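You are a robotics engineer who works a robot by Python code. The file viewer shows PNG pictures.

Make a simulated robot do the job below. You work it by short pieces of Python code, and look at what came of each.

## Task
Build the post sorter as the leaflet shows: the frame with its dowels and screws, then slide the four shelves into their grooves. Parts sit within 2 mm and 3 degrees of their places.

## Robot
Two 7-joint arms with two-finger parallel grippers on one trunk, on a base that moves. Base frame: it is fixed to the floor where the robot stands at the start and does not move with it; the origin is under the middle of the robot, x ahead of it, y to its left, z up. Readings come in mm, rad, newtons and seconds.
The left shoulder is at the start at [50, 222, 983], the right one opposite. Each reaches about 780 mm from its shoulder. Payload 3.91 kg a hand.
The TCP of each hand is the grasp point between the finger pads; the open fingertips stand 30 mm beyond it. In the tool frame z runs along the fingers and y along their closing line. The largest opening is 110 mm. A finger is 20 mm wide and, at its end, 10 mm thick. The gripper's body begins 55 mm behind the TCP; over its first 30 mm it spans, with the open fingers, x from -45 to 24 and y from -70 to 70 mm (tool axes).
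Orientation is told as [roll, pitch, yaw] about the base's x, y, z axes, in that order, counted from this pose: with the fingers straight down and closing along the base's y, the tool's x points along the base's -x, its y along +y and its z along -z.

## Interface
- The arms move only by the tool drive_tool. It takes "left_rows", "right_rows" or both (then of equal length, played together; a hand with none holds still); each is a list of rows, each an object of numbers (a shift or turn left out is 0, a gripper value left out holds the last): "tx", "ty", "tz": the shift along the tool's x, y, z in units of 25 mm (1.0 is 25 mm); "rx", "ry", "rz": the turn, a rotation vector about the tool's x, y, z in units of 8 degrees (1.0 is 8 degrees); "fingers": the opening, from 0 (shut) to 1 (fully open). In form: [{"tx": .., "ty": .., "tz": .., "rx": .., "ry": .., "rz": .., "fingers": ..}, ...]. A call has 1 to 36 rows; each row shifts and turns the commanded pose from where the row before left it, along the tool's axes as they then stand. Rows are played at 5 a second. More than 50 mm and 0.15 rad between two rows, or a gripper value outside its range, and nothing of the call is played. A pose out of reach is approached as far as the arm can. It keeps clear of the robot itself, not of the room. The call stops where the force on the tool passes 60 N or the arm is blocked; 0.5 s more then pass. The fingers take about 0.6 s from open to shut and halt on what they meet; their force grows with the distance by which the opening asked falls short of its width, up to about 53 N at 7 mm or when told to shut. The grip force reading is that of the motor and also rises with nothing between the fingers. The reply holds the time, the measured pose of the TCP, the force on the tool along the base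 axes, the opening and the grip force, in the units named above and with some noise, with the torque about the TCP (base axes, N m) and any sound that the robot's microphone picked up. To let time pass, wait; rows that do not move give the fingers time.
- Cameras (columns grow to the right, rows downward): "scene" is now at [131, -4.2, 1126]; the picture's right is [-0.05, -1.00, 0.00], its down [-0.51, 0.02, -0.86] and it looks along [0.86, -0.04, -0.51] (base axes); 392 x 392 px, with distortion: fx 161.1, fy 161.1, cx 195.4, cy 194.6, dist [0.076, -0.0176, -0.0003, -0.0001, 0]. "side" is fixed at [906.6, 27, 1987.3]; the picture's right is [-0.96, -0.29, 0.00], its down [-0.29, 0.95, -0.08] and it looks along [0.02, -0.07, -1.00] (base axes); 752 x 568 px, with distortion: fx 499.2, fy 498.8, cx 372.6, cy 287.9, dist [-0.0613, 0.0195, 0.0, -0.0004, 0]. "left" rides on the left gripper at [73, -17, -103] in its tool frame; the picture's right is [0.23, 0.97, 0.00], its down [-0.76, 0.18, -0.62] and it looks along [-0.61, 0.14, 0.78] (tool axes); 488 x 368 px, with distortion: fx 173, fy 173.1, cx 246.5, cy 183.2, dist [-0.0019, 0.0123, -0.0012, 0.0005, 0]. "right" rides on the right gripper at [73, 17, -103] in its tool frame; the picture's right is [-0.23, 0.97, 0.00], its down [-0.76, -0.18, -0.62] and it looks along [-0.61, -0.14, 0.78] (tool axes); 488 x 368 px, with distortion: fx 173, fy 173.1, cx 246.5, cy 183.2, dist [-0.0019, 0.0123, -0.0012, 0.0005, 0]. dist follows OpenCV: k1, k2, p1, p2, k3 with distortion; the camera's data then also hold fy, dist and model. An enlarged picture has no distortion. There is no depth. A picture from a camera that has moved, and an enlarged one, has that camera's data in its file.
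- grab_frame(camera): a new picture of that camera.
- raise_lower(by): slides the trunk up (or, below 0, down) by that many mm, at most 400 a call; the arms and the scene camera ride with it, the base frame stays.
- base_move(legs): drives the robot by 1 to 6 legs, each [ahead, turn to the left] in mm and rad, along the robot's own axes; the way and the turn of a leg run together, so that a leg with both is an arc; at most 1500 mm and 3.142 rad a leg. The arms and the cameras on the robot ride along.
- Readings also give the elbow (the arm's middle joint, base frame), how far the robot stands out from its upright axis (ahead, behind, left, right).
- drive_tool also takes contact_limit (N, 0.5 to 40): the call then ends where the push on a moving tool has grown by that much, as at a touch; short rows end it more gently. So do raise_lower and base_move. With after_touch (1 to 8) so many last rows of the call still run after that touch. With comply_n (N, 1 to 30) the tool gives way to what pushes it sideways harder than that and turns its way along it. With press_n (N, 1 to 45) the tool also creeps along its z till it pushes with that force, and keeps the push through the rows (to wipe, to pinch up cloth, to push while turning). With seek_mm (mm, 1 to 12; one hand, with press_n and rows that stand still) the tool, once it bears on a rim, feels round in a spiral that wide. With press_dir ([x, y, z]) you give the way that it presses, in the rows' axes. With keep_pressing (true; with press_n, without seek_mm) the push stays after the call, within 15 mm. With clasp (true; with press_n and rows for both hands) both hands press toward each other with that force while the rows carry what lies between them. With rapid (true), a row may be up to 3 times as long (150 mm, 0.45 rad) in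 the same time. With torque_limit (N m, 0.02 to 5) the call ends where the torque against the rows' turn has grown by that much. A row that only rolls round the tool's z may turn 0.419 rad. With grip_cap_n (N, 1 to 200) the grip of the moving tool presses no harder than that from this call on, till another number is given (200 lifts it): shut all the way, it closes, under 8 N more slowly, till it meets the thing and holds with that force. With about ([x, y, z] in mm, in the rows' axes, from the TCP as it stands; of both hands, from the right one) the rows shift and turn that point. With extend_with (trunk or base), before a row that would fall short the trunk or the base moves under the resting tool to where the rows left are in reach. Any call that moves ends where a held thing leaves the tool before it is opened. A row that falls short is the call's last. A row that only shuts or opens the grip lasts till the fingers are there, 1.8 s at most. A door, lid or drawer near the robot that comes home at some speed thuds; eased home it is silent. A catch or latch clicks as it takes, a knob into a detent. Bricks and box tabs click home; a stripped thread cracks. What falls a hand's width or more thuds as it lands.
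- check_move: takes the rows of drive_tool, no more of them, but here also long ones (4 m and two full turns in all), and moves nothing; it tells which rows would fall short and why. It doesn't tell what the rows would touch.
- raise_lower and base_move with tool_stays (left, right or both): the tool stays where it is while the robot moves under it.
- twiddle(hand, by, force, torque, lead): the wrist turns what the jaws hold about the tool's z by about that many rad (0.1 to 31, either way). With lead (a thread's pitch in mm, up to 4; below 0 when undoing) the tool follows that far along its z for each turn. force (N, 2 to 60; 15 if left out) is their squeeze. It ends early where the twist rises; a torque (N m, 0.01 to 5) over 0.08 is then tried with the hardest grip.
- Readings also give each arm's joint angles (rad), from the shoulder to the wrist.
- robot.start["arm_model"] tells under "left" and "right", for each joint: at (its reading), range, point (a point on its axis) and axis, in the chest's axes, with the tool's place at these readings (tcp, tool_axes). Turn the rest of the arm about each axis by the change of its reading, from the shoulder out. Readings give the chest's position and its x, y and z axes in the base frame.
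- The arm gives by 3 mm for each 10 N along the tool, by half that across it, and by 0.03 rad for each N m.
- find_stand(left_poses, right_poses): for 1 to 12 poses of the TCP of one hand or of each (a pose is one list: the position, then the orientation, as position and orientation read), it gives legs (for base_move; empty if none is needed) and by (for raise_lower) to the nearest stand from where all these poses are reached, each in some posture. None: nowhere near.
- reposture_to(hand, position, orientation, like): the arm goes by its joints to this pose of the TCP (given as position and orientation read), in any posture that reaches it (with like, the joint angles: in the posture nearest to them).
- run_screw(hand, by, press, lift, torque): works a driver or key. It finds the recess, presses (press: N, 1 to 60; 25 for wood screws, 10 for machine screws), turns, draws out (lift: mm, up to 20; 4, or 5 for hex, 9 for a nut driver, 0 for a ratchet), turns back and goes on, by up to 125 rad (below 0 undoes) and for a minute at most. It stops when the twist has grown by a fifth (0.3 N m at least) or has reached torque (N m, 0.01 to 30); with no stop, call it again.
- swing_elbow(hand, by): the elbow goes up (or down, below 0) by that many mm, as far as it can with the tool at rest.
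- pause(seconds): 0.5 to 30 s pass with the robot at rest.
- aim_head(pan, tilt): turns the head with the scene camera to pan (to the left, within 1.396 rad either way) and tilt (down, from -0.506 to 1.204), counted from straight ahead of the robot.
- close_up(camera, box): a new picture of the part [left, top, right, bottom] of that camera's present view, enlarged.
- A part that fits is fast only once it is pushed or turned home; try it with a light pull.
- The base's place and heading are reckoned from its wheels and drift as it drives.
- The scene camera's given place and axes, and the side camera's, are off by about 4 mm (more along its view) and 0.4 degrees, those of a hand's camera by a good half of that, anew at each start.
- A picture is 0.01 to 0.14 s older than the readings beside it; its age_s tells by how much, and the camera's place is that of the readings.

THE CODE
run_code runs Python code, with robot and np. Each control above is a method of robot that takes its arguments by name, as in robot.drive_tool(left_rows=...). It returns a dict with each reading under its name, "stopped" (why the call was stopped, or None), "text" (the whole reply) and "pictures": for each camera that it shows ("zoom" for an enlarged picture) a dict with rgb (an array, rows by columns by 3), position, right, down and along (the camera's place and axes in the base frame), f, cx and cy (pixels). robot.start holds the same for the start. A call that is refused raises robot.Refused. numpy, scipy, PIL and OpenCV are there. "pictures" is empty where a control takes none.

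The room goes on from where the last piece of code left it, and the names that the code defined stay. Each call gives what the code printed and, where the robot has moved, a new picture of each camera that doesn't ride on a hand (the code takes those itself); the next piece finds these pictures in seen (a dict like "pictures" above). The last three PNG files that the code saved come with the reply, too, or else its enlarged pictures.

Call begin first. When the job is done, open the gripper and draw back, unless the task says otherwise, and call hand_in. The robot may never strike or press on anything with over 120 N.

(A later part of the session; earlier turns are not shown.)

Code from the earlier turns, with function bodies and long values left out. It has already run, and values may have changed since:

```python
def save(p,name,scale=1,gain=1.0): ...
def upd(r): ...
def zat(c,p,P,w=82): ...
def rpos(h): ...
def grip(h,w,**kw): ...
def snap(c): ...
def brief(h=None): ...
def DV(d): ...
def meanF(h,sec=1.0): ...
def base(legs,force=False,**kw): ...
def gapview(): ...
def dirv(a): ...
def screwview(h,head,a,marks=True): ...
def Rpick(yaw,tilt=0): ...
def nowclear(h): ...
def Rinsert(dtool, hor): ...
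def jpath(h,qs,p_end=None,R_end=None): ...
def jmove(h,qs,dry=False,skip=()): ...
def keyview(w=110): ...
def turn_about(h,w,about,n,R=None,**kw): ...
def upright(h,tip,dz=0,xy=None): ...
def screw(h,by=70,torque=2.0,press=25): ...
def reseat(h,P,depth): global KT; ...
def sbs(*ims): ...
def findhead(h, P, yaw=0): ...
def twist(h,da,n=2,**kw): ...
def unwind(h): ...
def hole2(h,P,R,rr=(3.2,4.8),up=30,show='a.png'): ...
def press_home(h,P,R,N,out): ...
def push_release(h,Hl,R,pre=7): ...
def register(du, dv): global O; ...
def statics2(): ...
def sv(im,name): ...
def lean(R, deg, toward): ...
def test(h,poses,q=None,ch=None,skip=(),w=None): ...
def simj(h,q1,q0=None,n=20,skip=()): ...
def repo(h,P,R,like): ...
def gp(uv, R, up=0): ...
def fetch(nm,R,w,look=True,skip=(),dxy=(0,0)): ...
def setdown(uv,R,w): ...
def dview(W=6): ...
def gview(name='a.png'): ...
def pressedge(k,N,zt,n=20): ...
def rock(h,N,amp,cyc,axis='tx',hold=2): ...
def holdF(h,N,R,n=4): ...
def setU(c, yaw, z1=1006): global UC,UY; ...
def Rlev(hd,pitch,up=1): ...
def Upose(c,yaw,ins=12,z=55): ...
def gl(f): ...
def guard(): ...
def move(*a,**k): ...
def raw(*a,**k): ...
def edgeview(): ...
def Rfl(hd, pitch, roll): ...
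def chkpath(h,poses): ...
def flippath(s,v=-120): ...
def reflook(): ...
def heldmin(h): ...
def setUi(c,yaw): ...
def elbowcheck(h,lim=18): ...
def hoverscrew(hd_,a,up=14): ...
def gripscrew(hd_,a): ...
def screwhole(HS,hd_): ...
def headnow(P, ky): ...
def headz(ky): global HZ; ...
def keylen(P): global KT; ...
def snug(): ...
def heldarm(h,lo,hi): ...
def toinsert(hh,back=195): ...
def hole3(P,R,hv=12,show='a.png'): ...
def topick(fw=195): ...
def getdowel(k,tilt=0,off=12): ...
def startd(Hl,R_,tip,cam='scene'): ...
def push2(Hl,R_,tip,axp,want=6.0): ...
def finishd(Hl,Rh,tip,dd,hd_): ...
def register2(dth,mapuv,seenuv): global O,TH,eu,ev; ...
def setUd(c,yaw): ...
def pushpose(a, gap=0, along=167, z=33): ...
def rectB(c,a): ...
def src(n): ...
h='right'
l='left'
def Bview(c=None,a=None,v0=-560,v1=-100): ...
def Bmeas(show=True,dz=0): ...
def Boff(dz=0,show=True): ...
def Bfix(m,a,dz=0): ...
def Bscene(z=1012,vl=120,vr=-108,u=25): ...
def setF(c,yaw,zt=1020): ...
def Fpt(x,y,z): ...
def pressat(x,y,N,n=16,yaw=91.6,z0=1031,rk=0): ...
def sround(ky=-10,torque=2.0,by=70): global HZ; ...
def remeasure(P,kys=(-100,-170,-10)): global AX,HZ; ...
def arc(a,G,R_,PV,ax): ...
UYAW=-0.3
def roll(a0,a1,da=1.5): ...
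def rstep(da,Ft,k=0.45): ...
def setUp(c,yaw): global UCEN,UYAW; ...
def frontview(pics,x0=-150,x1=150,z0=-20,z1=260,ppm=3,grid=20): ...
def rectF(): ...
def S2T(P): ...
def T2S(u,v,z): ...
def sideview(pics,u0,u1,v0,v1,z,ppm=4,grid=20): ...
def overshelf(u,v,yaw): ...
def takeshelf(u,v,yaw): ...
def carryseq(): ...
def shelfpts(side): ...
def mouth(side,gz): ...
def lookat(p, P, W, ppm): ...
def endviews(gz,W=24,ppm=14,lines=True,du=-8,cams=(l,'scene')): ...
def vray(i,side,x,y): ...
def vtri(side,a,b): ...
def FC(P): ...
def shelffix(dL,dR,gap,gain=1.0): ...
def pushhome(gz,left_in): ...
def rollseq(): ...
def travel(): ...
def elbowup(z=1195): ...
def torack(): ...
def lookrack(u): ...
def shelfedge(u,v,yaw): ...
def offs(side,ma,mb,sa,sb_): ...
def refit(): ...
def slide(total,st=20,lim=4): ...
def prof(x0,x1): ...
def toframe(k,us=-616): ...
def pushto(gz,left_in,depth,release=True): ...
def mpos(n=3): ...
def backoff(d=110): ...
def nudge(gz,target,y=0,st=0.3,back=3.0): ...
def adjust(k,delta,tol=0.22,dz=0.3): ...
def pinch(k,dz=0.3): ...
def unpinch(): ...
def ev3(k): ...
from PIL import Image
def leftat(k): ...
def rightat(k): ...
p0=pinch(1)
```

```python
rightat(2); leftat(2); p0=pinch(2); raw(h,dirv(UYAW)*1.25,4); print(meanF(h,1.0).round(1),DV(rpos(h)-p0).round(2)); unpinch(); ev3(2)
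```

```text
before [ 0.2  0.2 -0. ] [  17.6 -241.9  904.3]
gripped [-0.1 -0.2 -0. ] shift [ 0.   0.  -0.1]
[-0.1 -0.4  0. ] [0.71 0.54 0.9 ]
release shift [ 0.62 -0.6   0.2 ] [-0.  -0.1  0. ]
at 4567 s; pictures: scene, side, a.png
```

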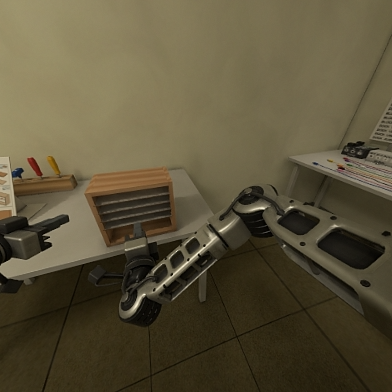

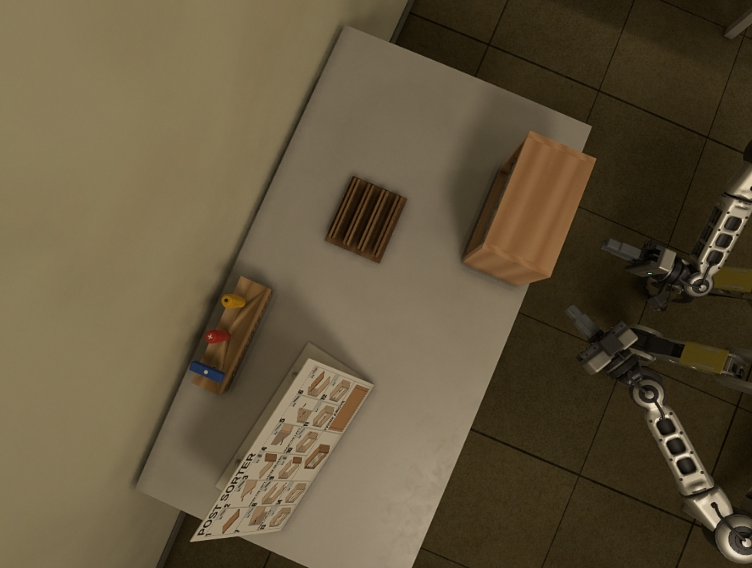

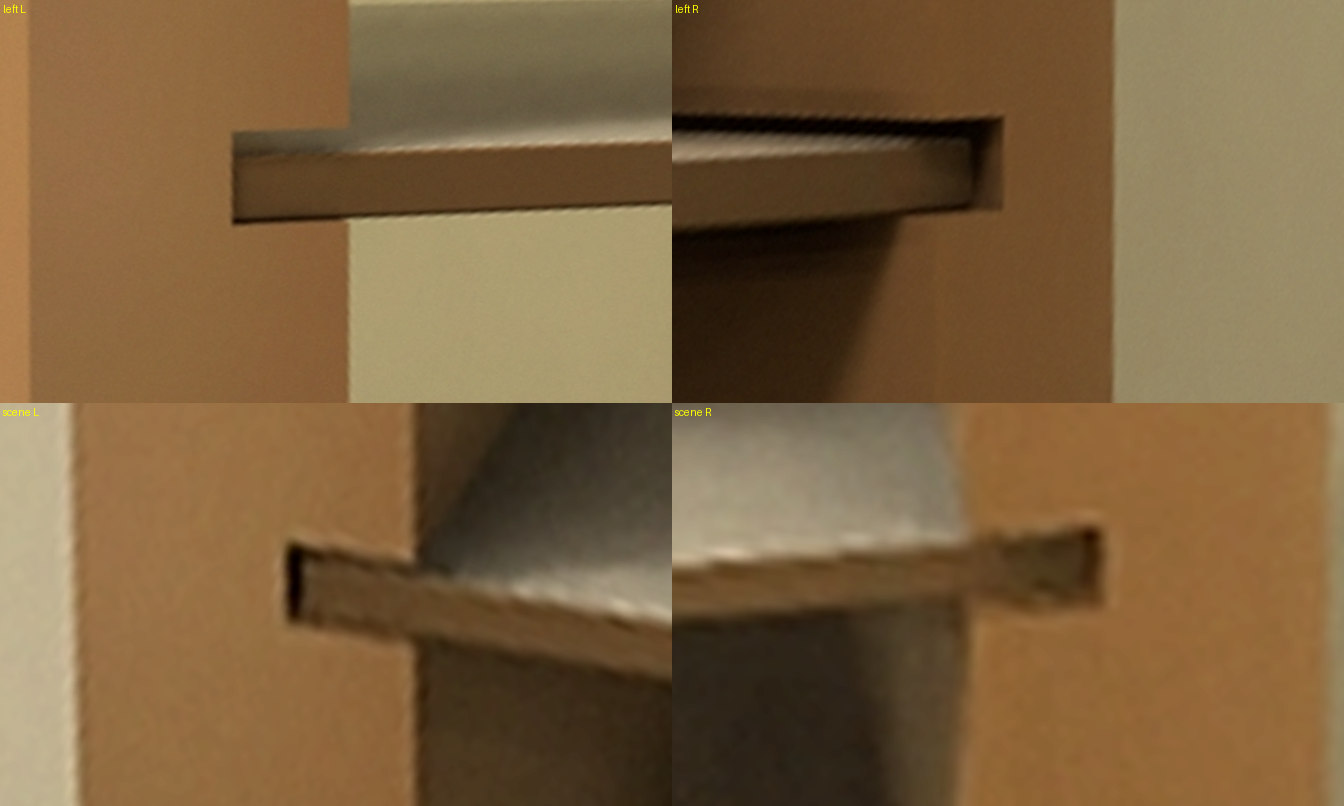

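```python
leftat(3); rightat(3); ev3(3); Image.open('a.png').save('b.png')
travel(); upd(robot.pause(seconds=1.0)); brief(h); brief(l)
sc=snap('scene'); save(zat('scene',sc,Fpt(-75,0,870),120),'a.png',2)
```

```text
10 every row is in reach
left uvz [-231.6  103.6 1078.9] z-> [0.002, -0.003, -1.0] F [ 0.7 -0.2  0.4] T [ 0.   -0.01  0.03] w 0.0 g 0.1 q [ 2.17  1.28 -1.76  1.79  1.83 -1.9   0.72]
right uvz [-220.  -503.1 1135.7] z-> [0.574, -0.017, -0.818] F [0.1 0.3 0.9] T [-0.06  0.01 -0.01] w 14.5 g 0.0 q [ 1.48  0.9  -0.71  2.21  1.37 -2.03 -0.5 ]
right uvz [-220.6 -503.8 1135.8] z-> [0.574, -0.017, -0.818] F [0.7 0.8 0.1] T [ 0.    0.03 -0.01] w 14.5 g 0.1 q [ 1.48  0.91 -0.71  2.21  1.37 -2.03 -0.5 ]
left uvz [-231.8  103.7 1079. ] z-> [0.002, -0.003, -1.0] F [-0.3  0.1  0.8] T [ 0.02  0.   -0.02] w 0.0 g 0.2 q [ 2.17  1.28 -1.76  1.79  1.83 -1.9   0.72]
at 4585 s; pictures: scene, side, b.png, a.png
```

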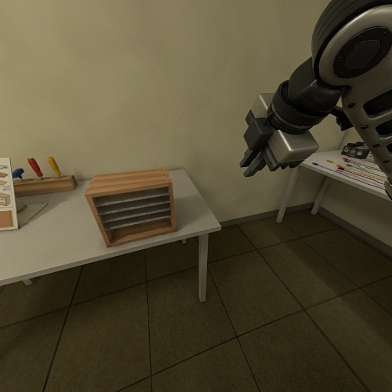

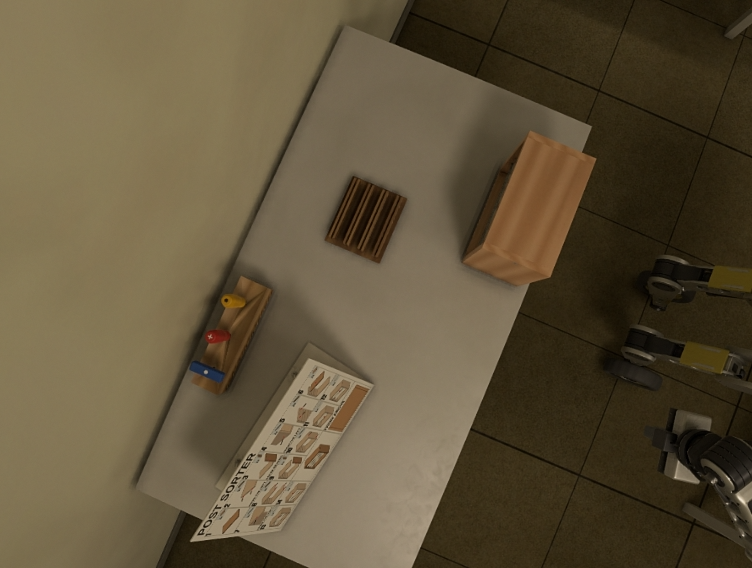

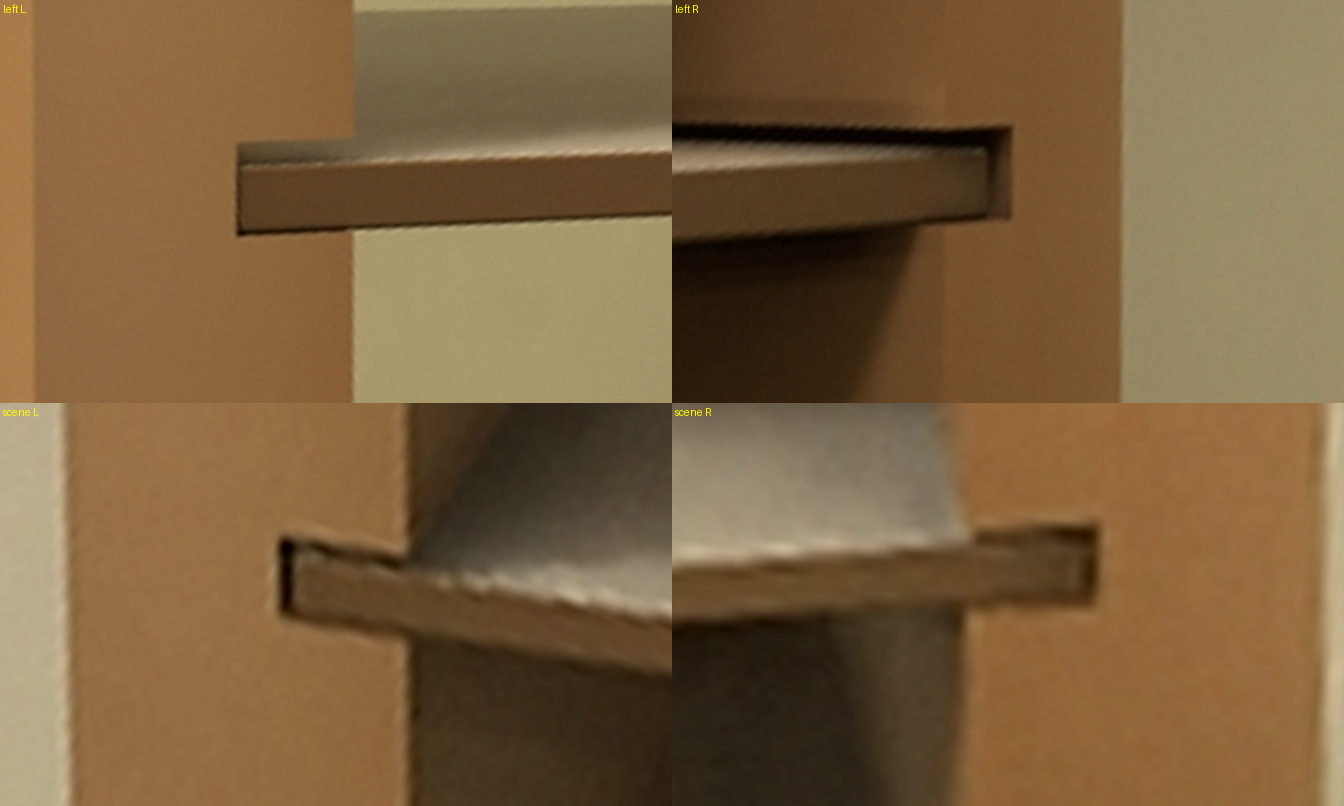

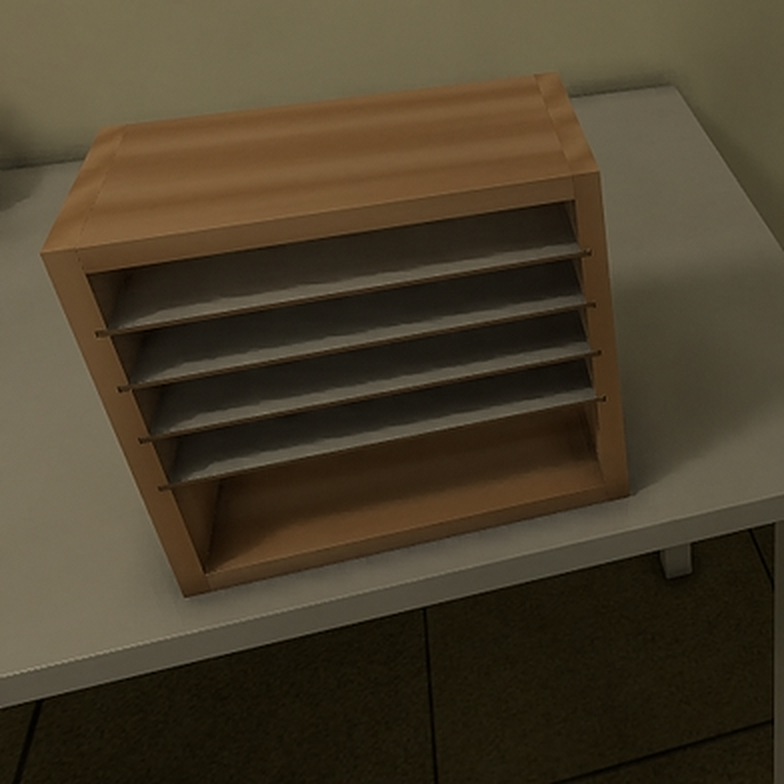

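```python
import glob
print(sorted(glob.glob('*.png')))
r=upd(robot.aim_head(pan=0.75,tilt=0.4))
sc=snap('scene'); save(sc,'c.png',2)
```

```text
['a.png', 'b.png', 'c.png', 'd.png', 'left.png', 'right.png']
at 4587 s; pictures: scene, side, c.png
```

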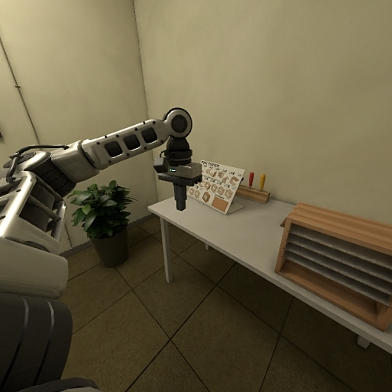

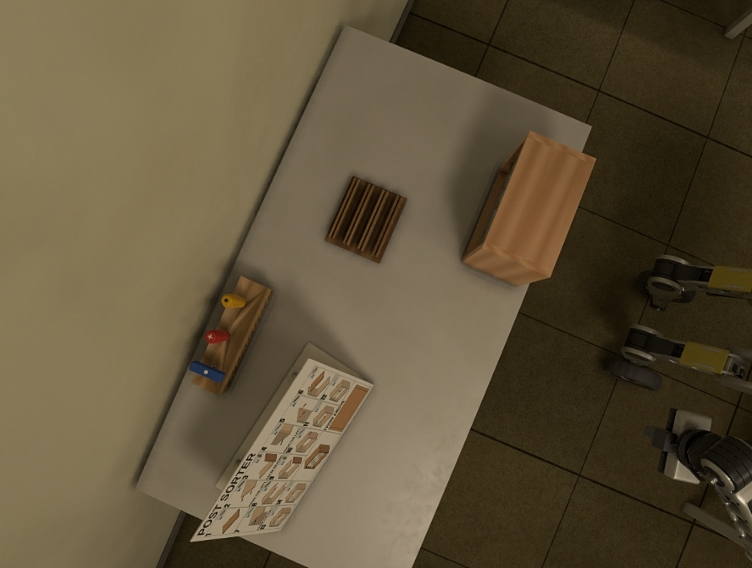

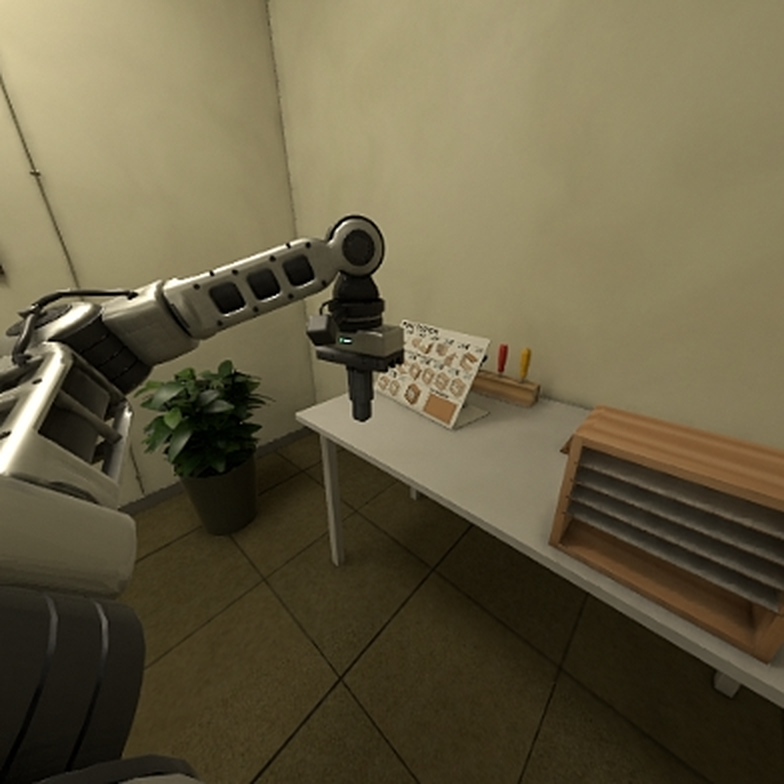

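```python
z=robot.close_up(camera='scene',box=[184,155,248,219])['pictures']['zoom']; Image.fromarray(z['rgb']).resize((900,900),Image.LANCZOS).save('a.png')
z=robot.close_up(camera='side',box=[215,340,385,545])['pictures']['zoom']; im=Image.fromarray(z['rgb']); im=im.rotate(-57,expand=True,resample=Image.BICUBIC); im.save('b.png'); print(im.size)
s0=robot.start['pictures']['side']['rgb']; Image.fromarray(s0).save('c.png')
```

```text
(886, 941)
at 4587 s; pictures: a.png, b.png, c.png
```

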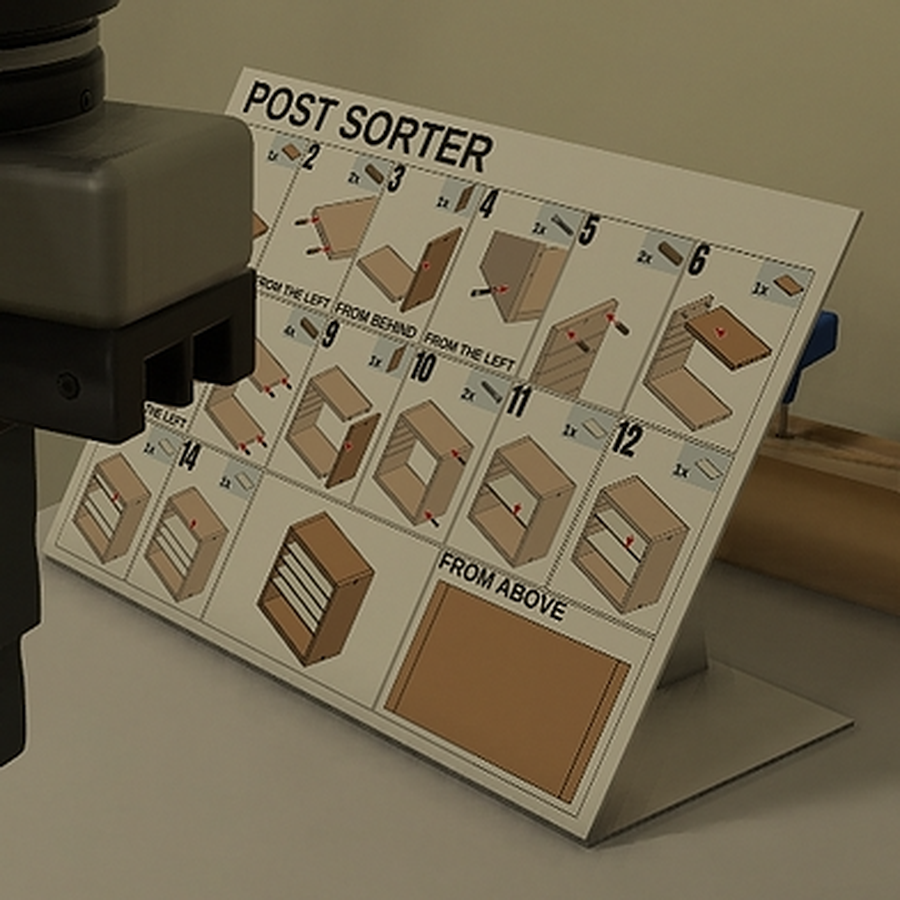

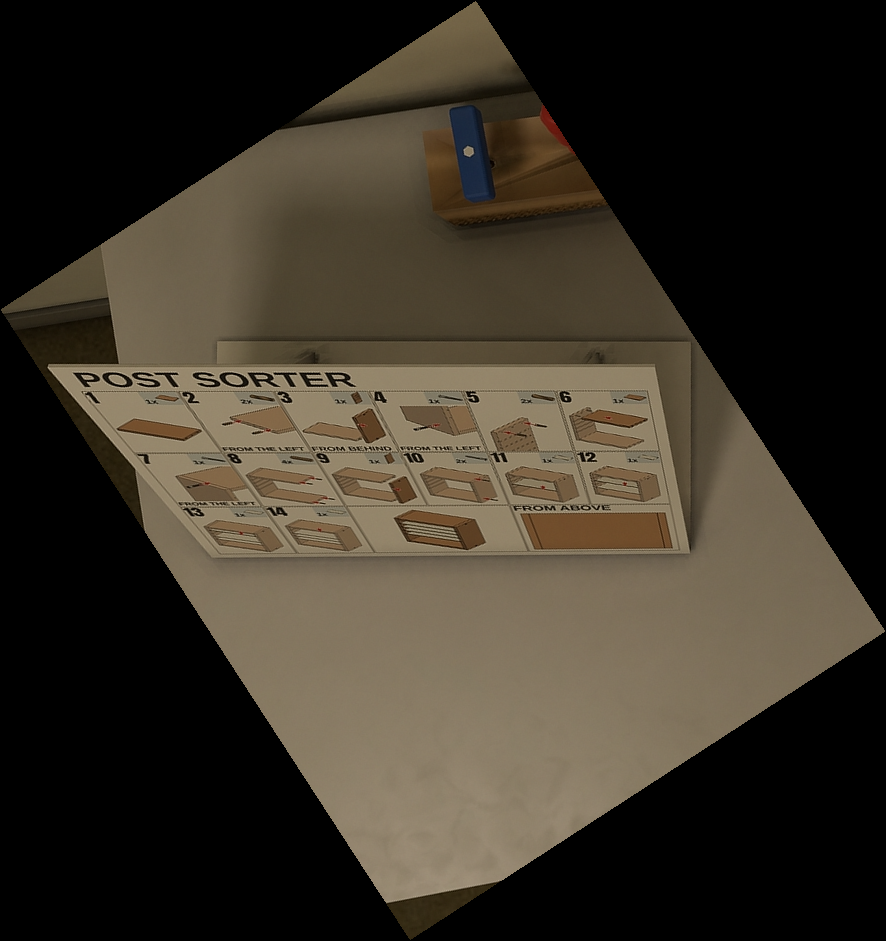

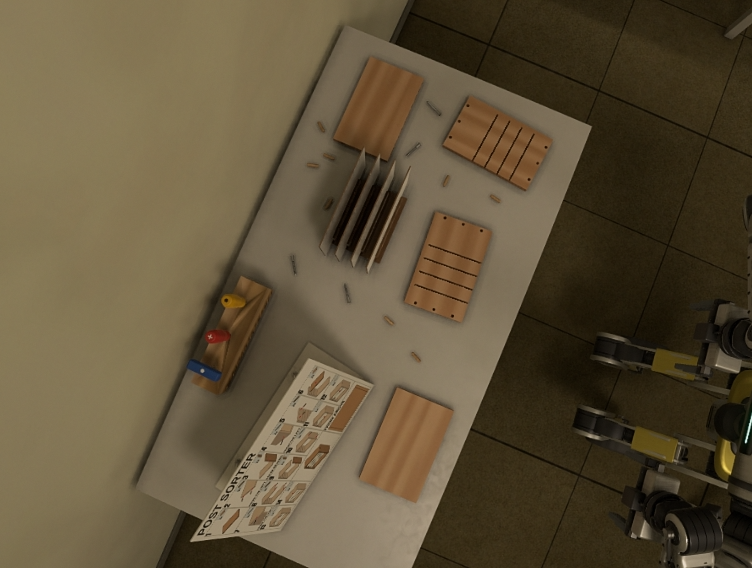

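```python
grip(h,110,grip_cap_n=200); grip(l,110,grip_cap_n=200); upd(robot.aim_head(pan=0.0,tilt=0.5)); upd(robot.pause(seconds=5)); brief(h); brief(l)
sc=snap('scene'); save(zat('scene',sc,Fpt(-75,0,870),120),'a.png',2)
```

```text
right uvz [-220.5 -503.8 1135.9] z-> [0.574, -0.017, -0.818] F [-0.7  1.2  0.2] T [0.03 0.02 0.01] w 109.4 g 0.2 q [ 1.48  0.91 -0.71  2.21  1.37 -2.03 -0.5 ]
left uvz [-231.8  103.7 1079. ] z-> [0.002, -0.003, -1.0] F [ 0.4 -0.2  0.3] T [-0.02 -0.01  0.03] w 109.8 g 0.0 q [ 2.17  1.28 -1.76  1.79  1.83 -1.9   0.72]
at 4595 s; pictures: scene, side, a.png
```

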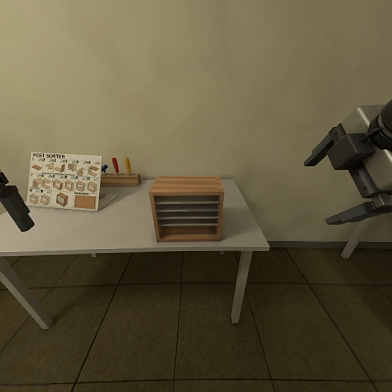

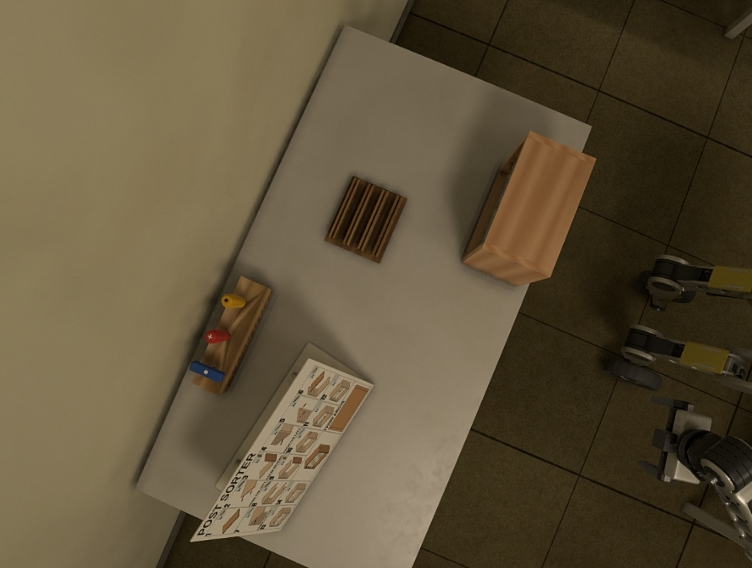

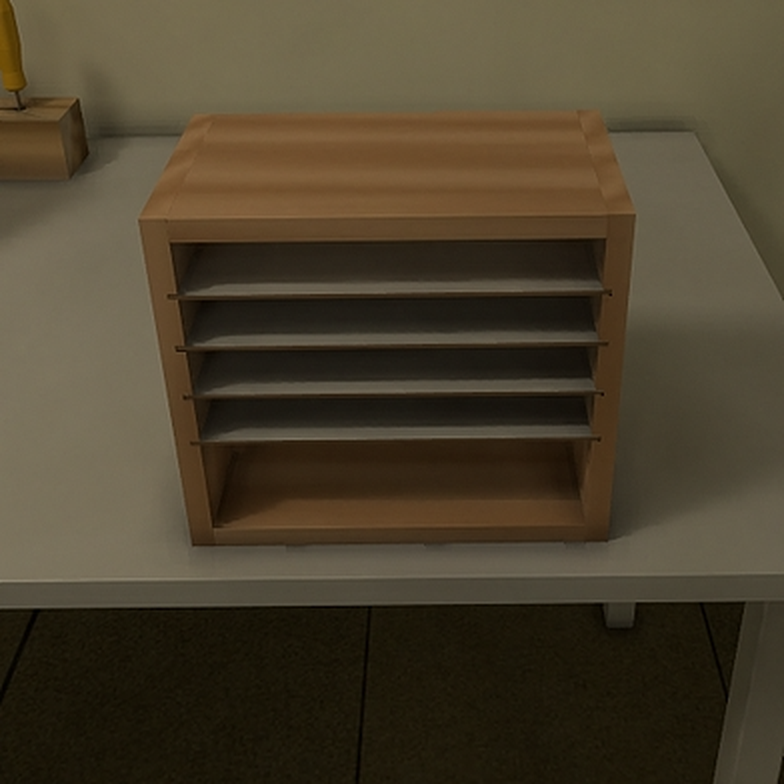

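Request:
hand_in()

```text
Handed in.
```

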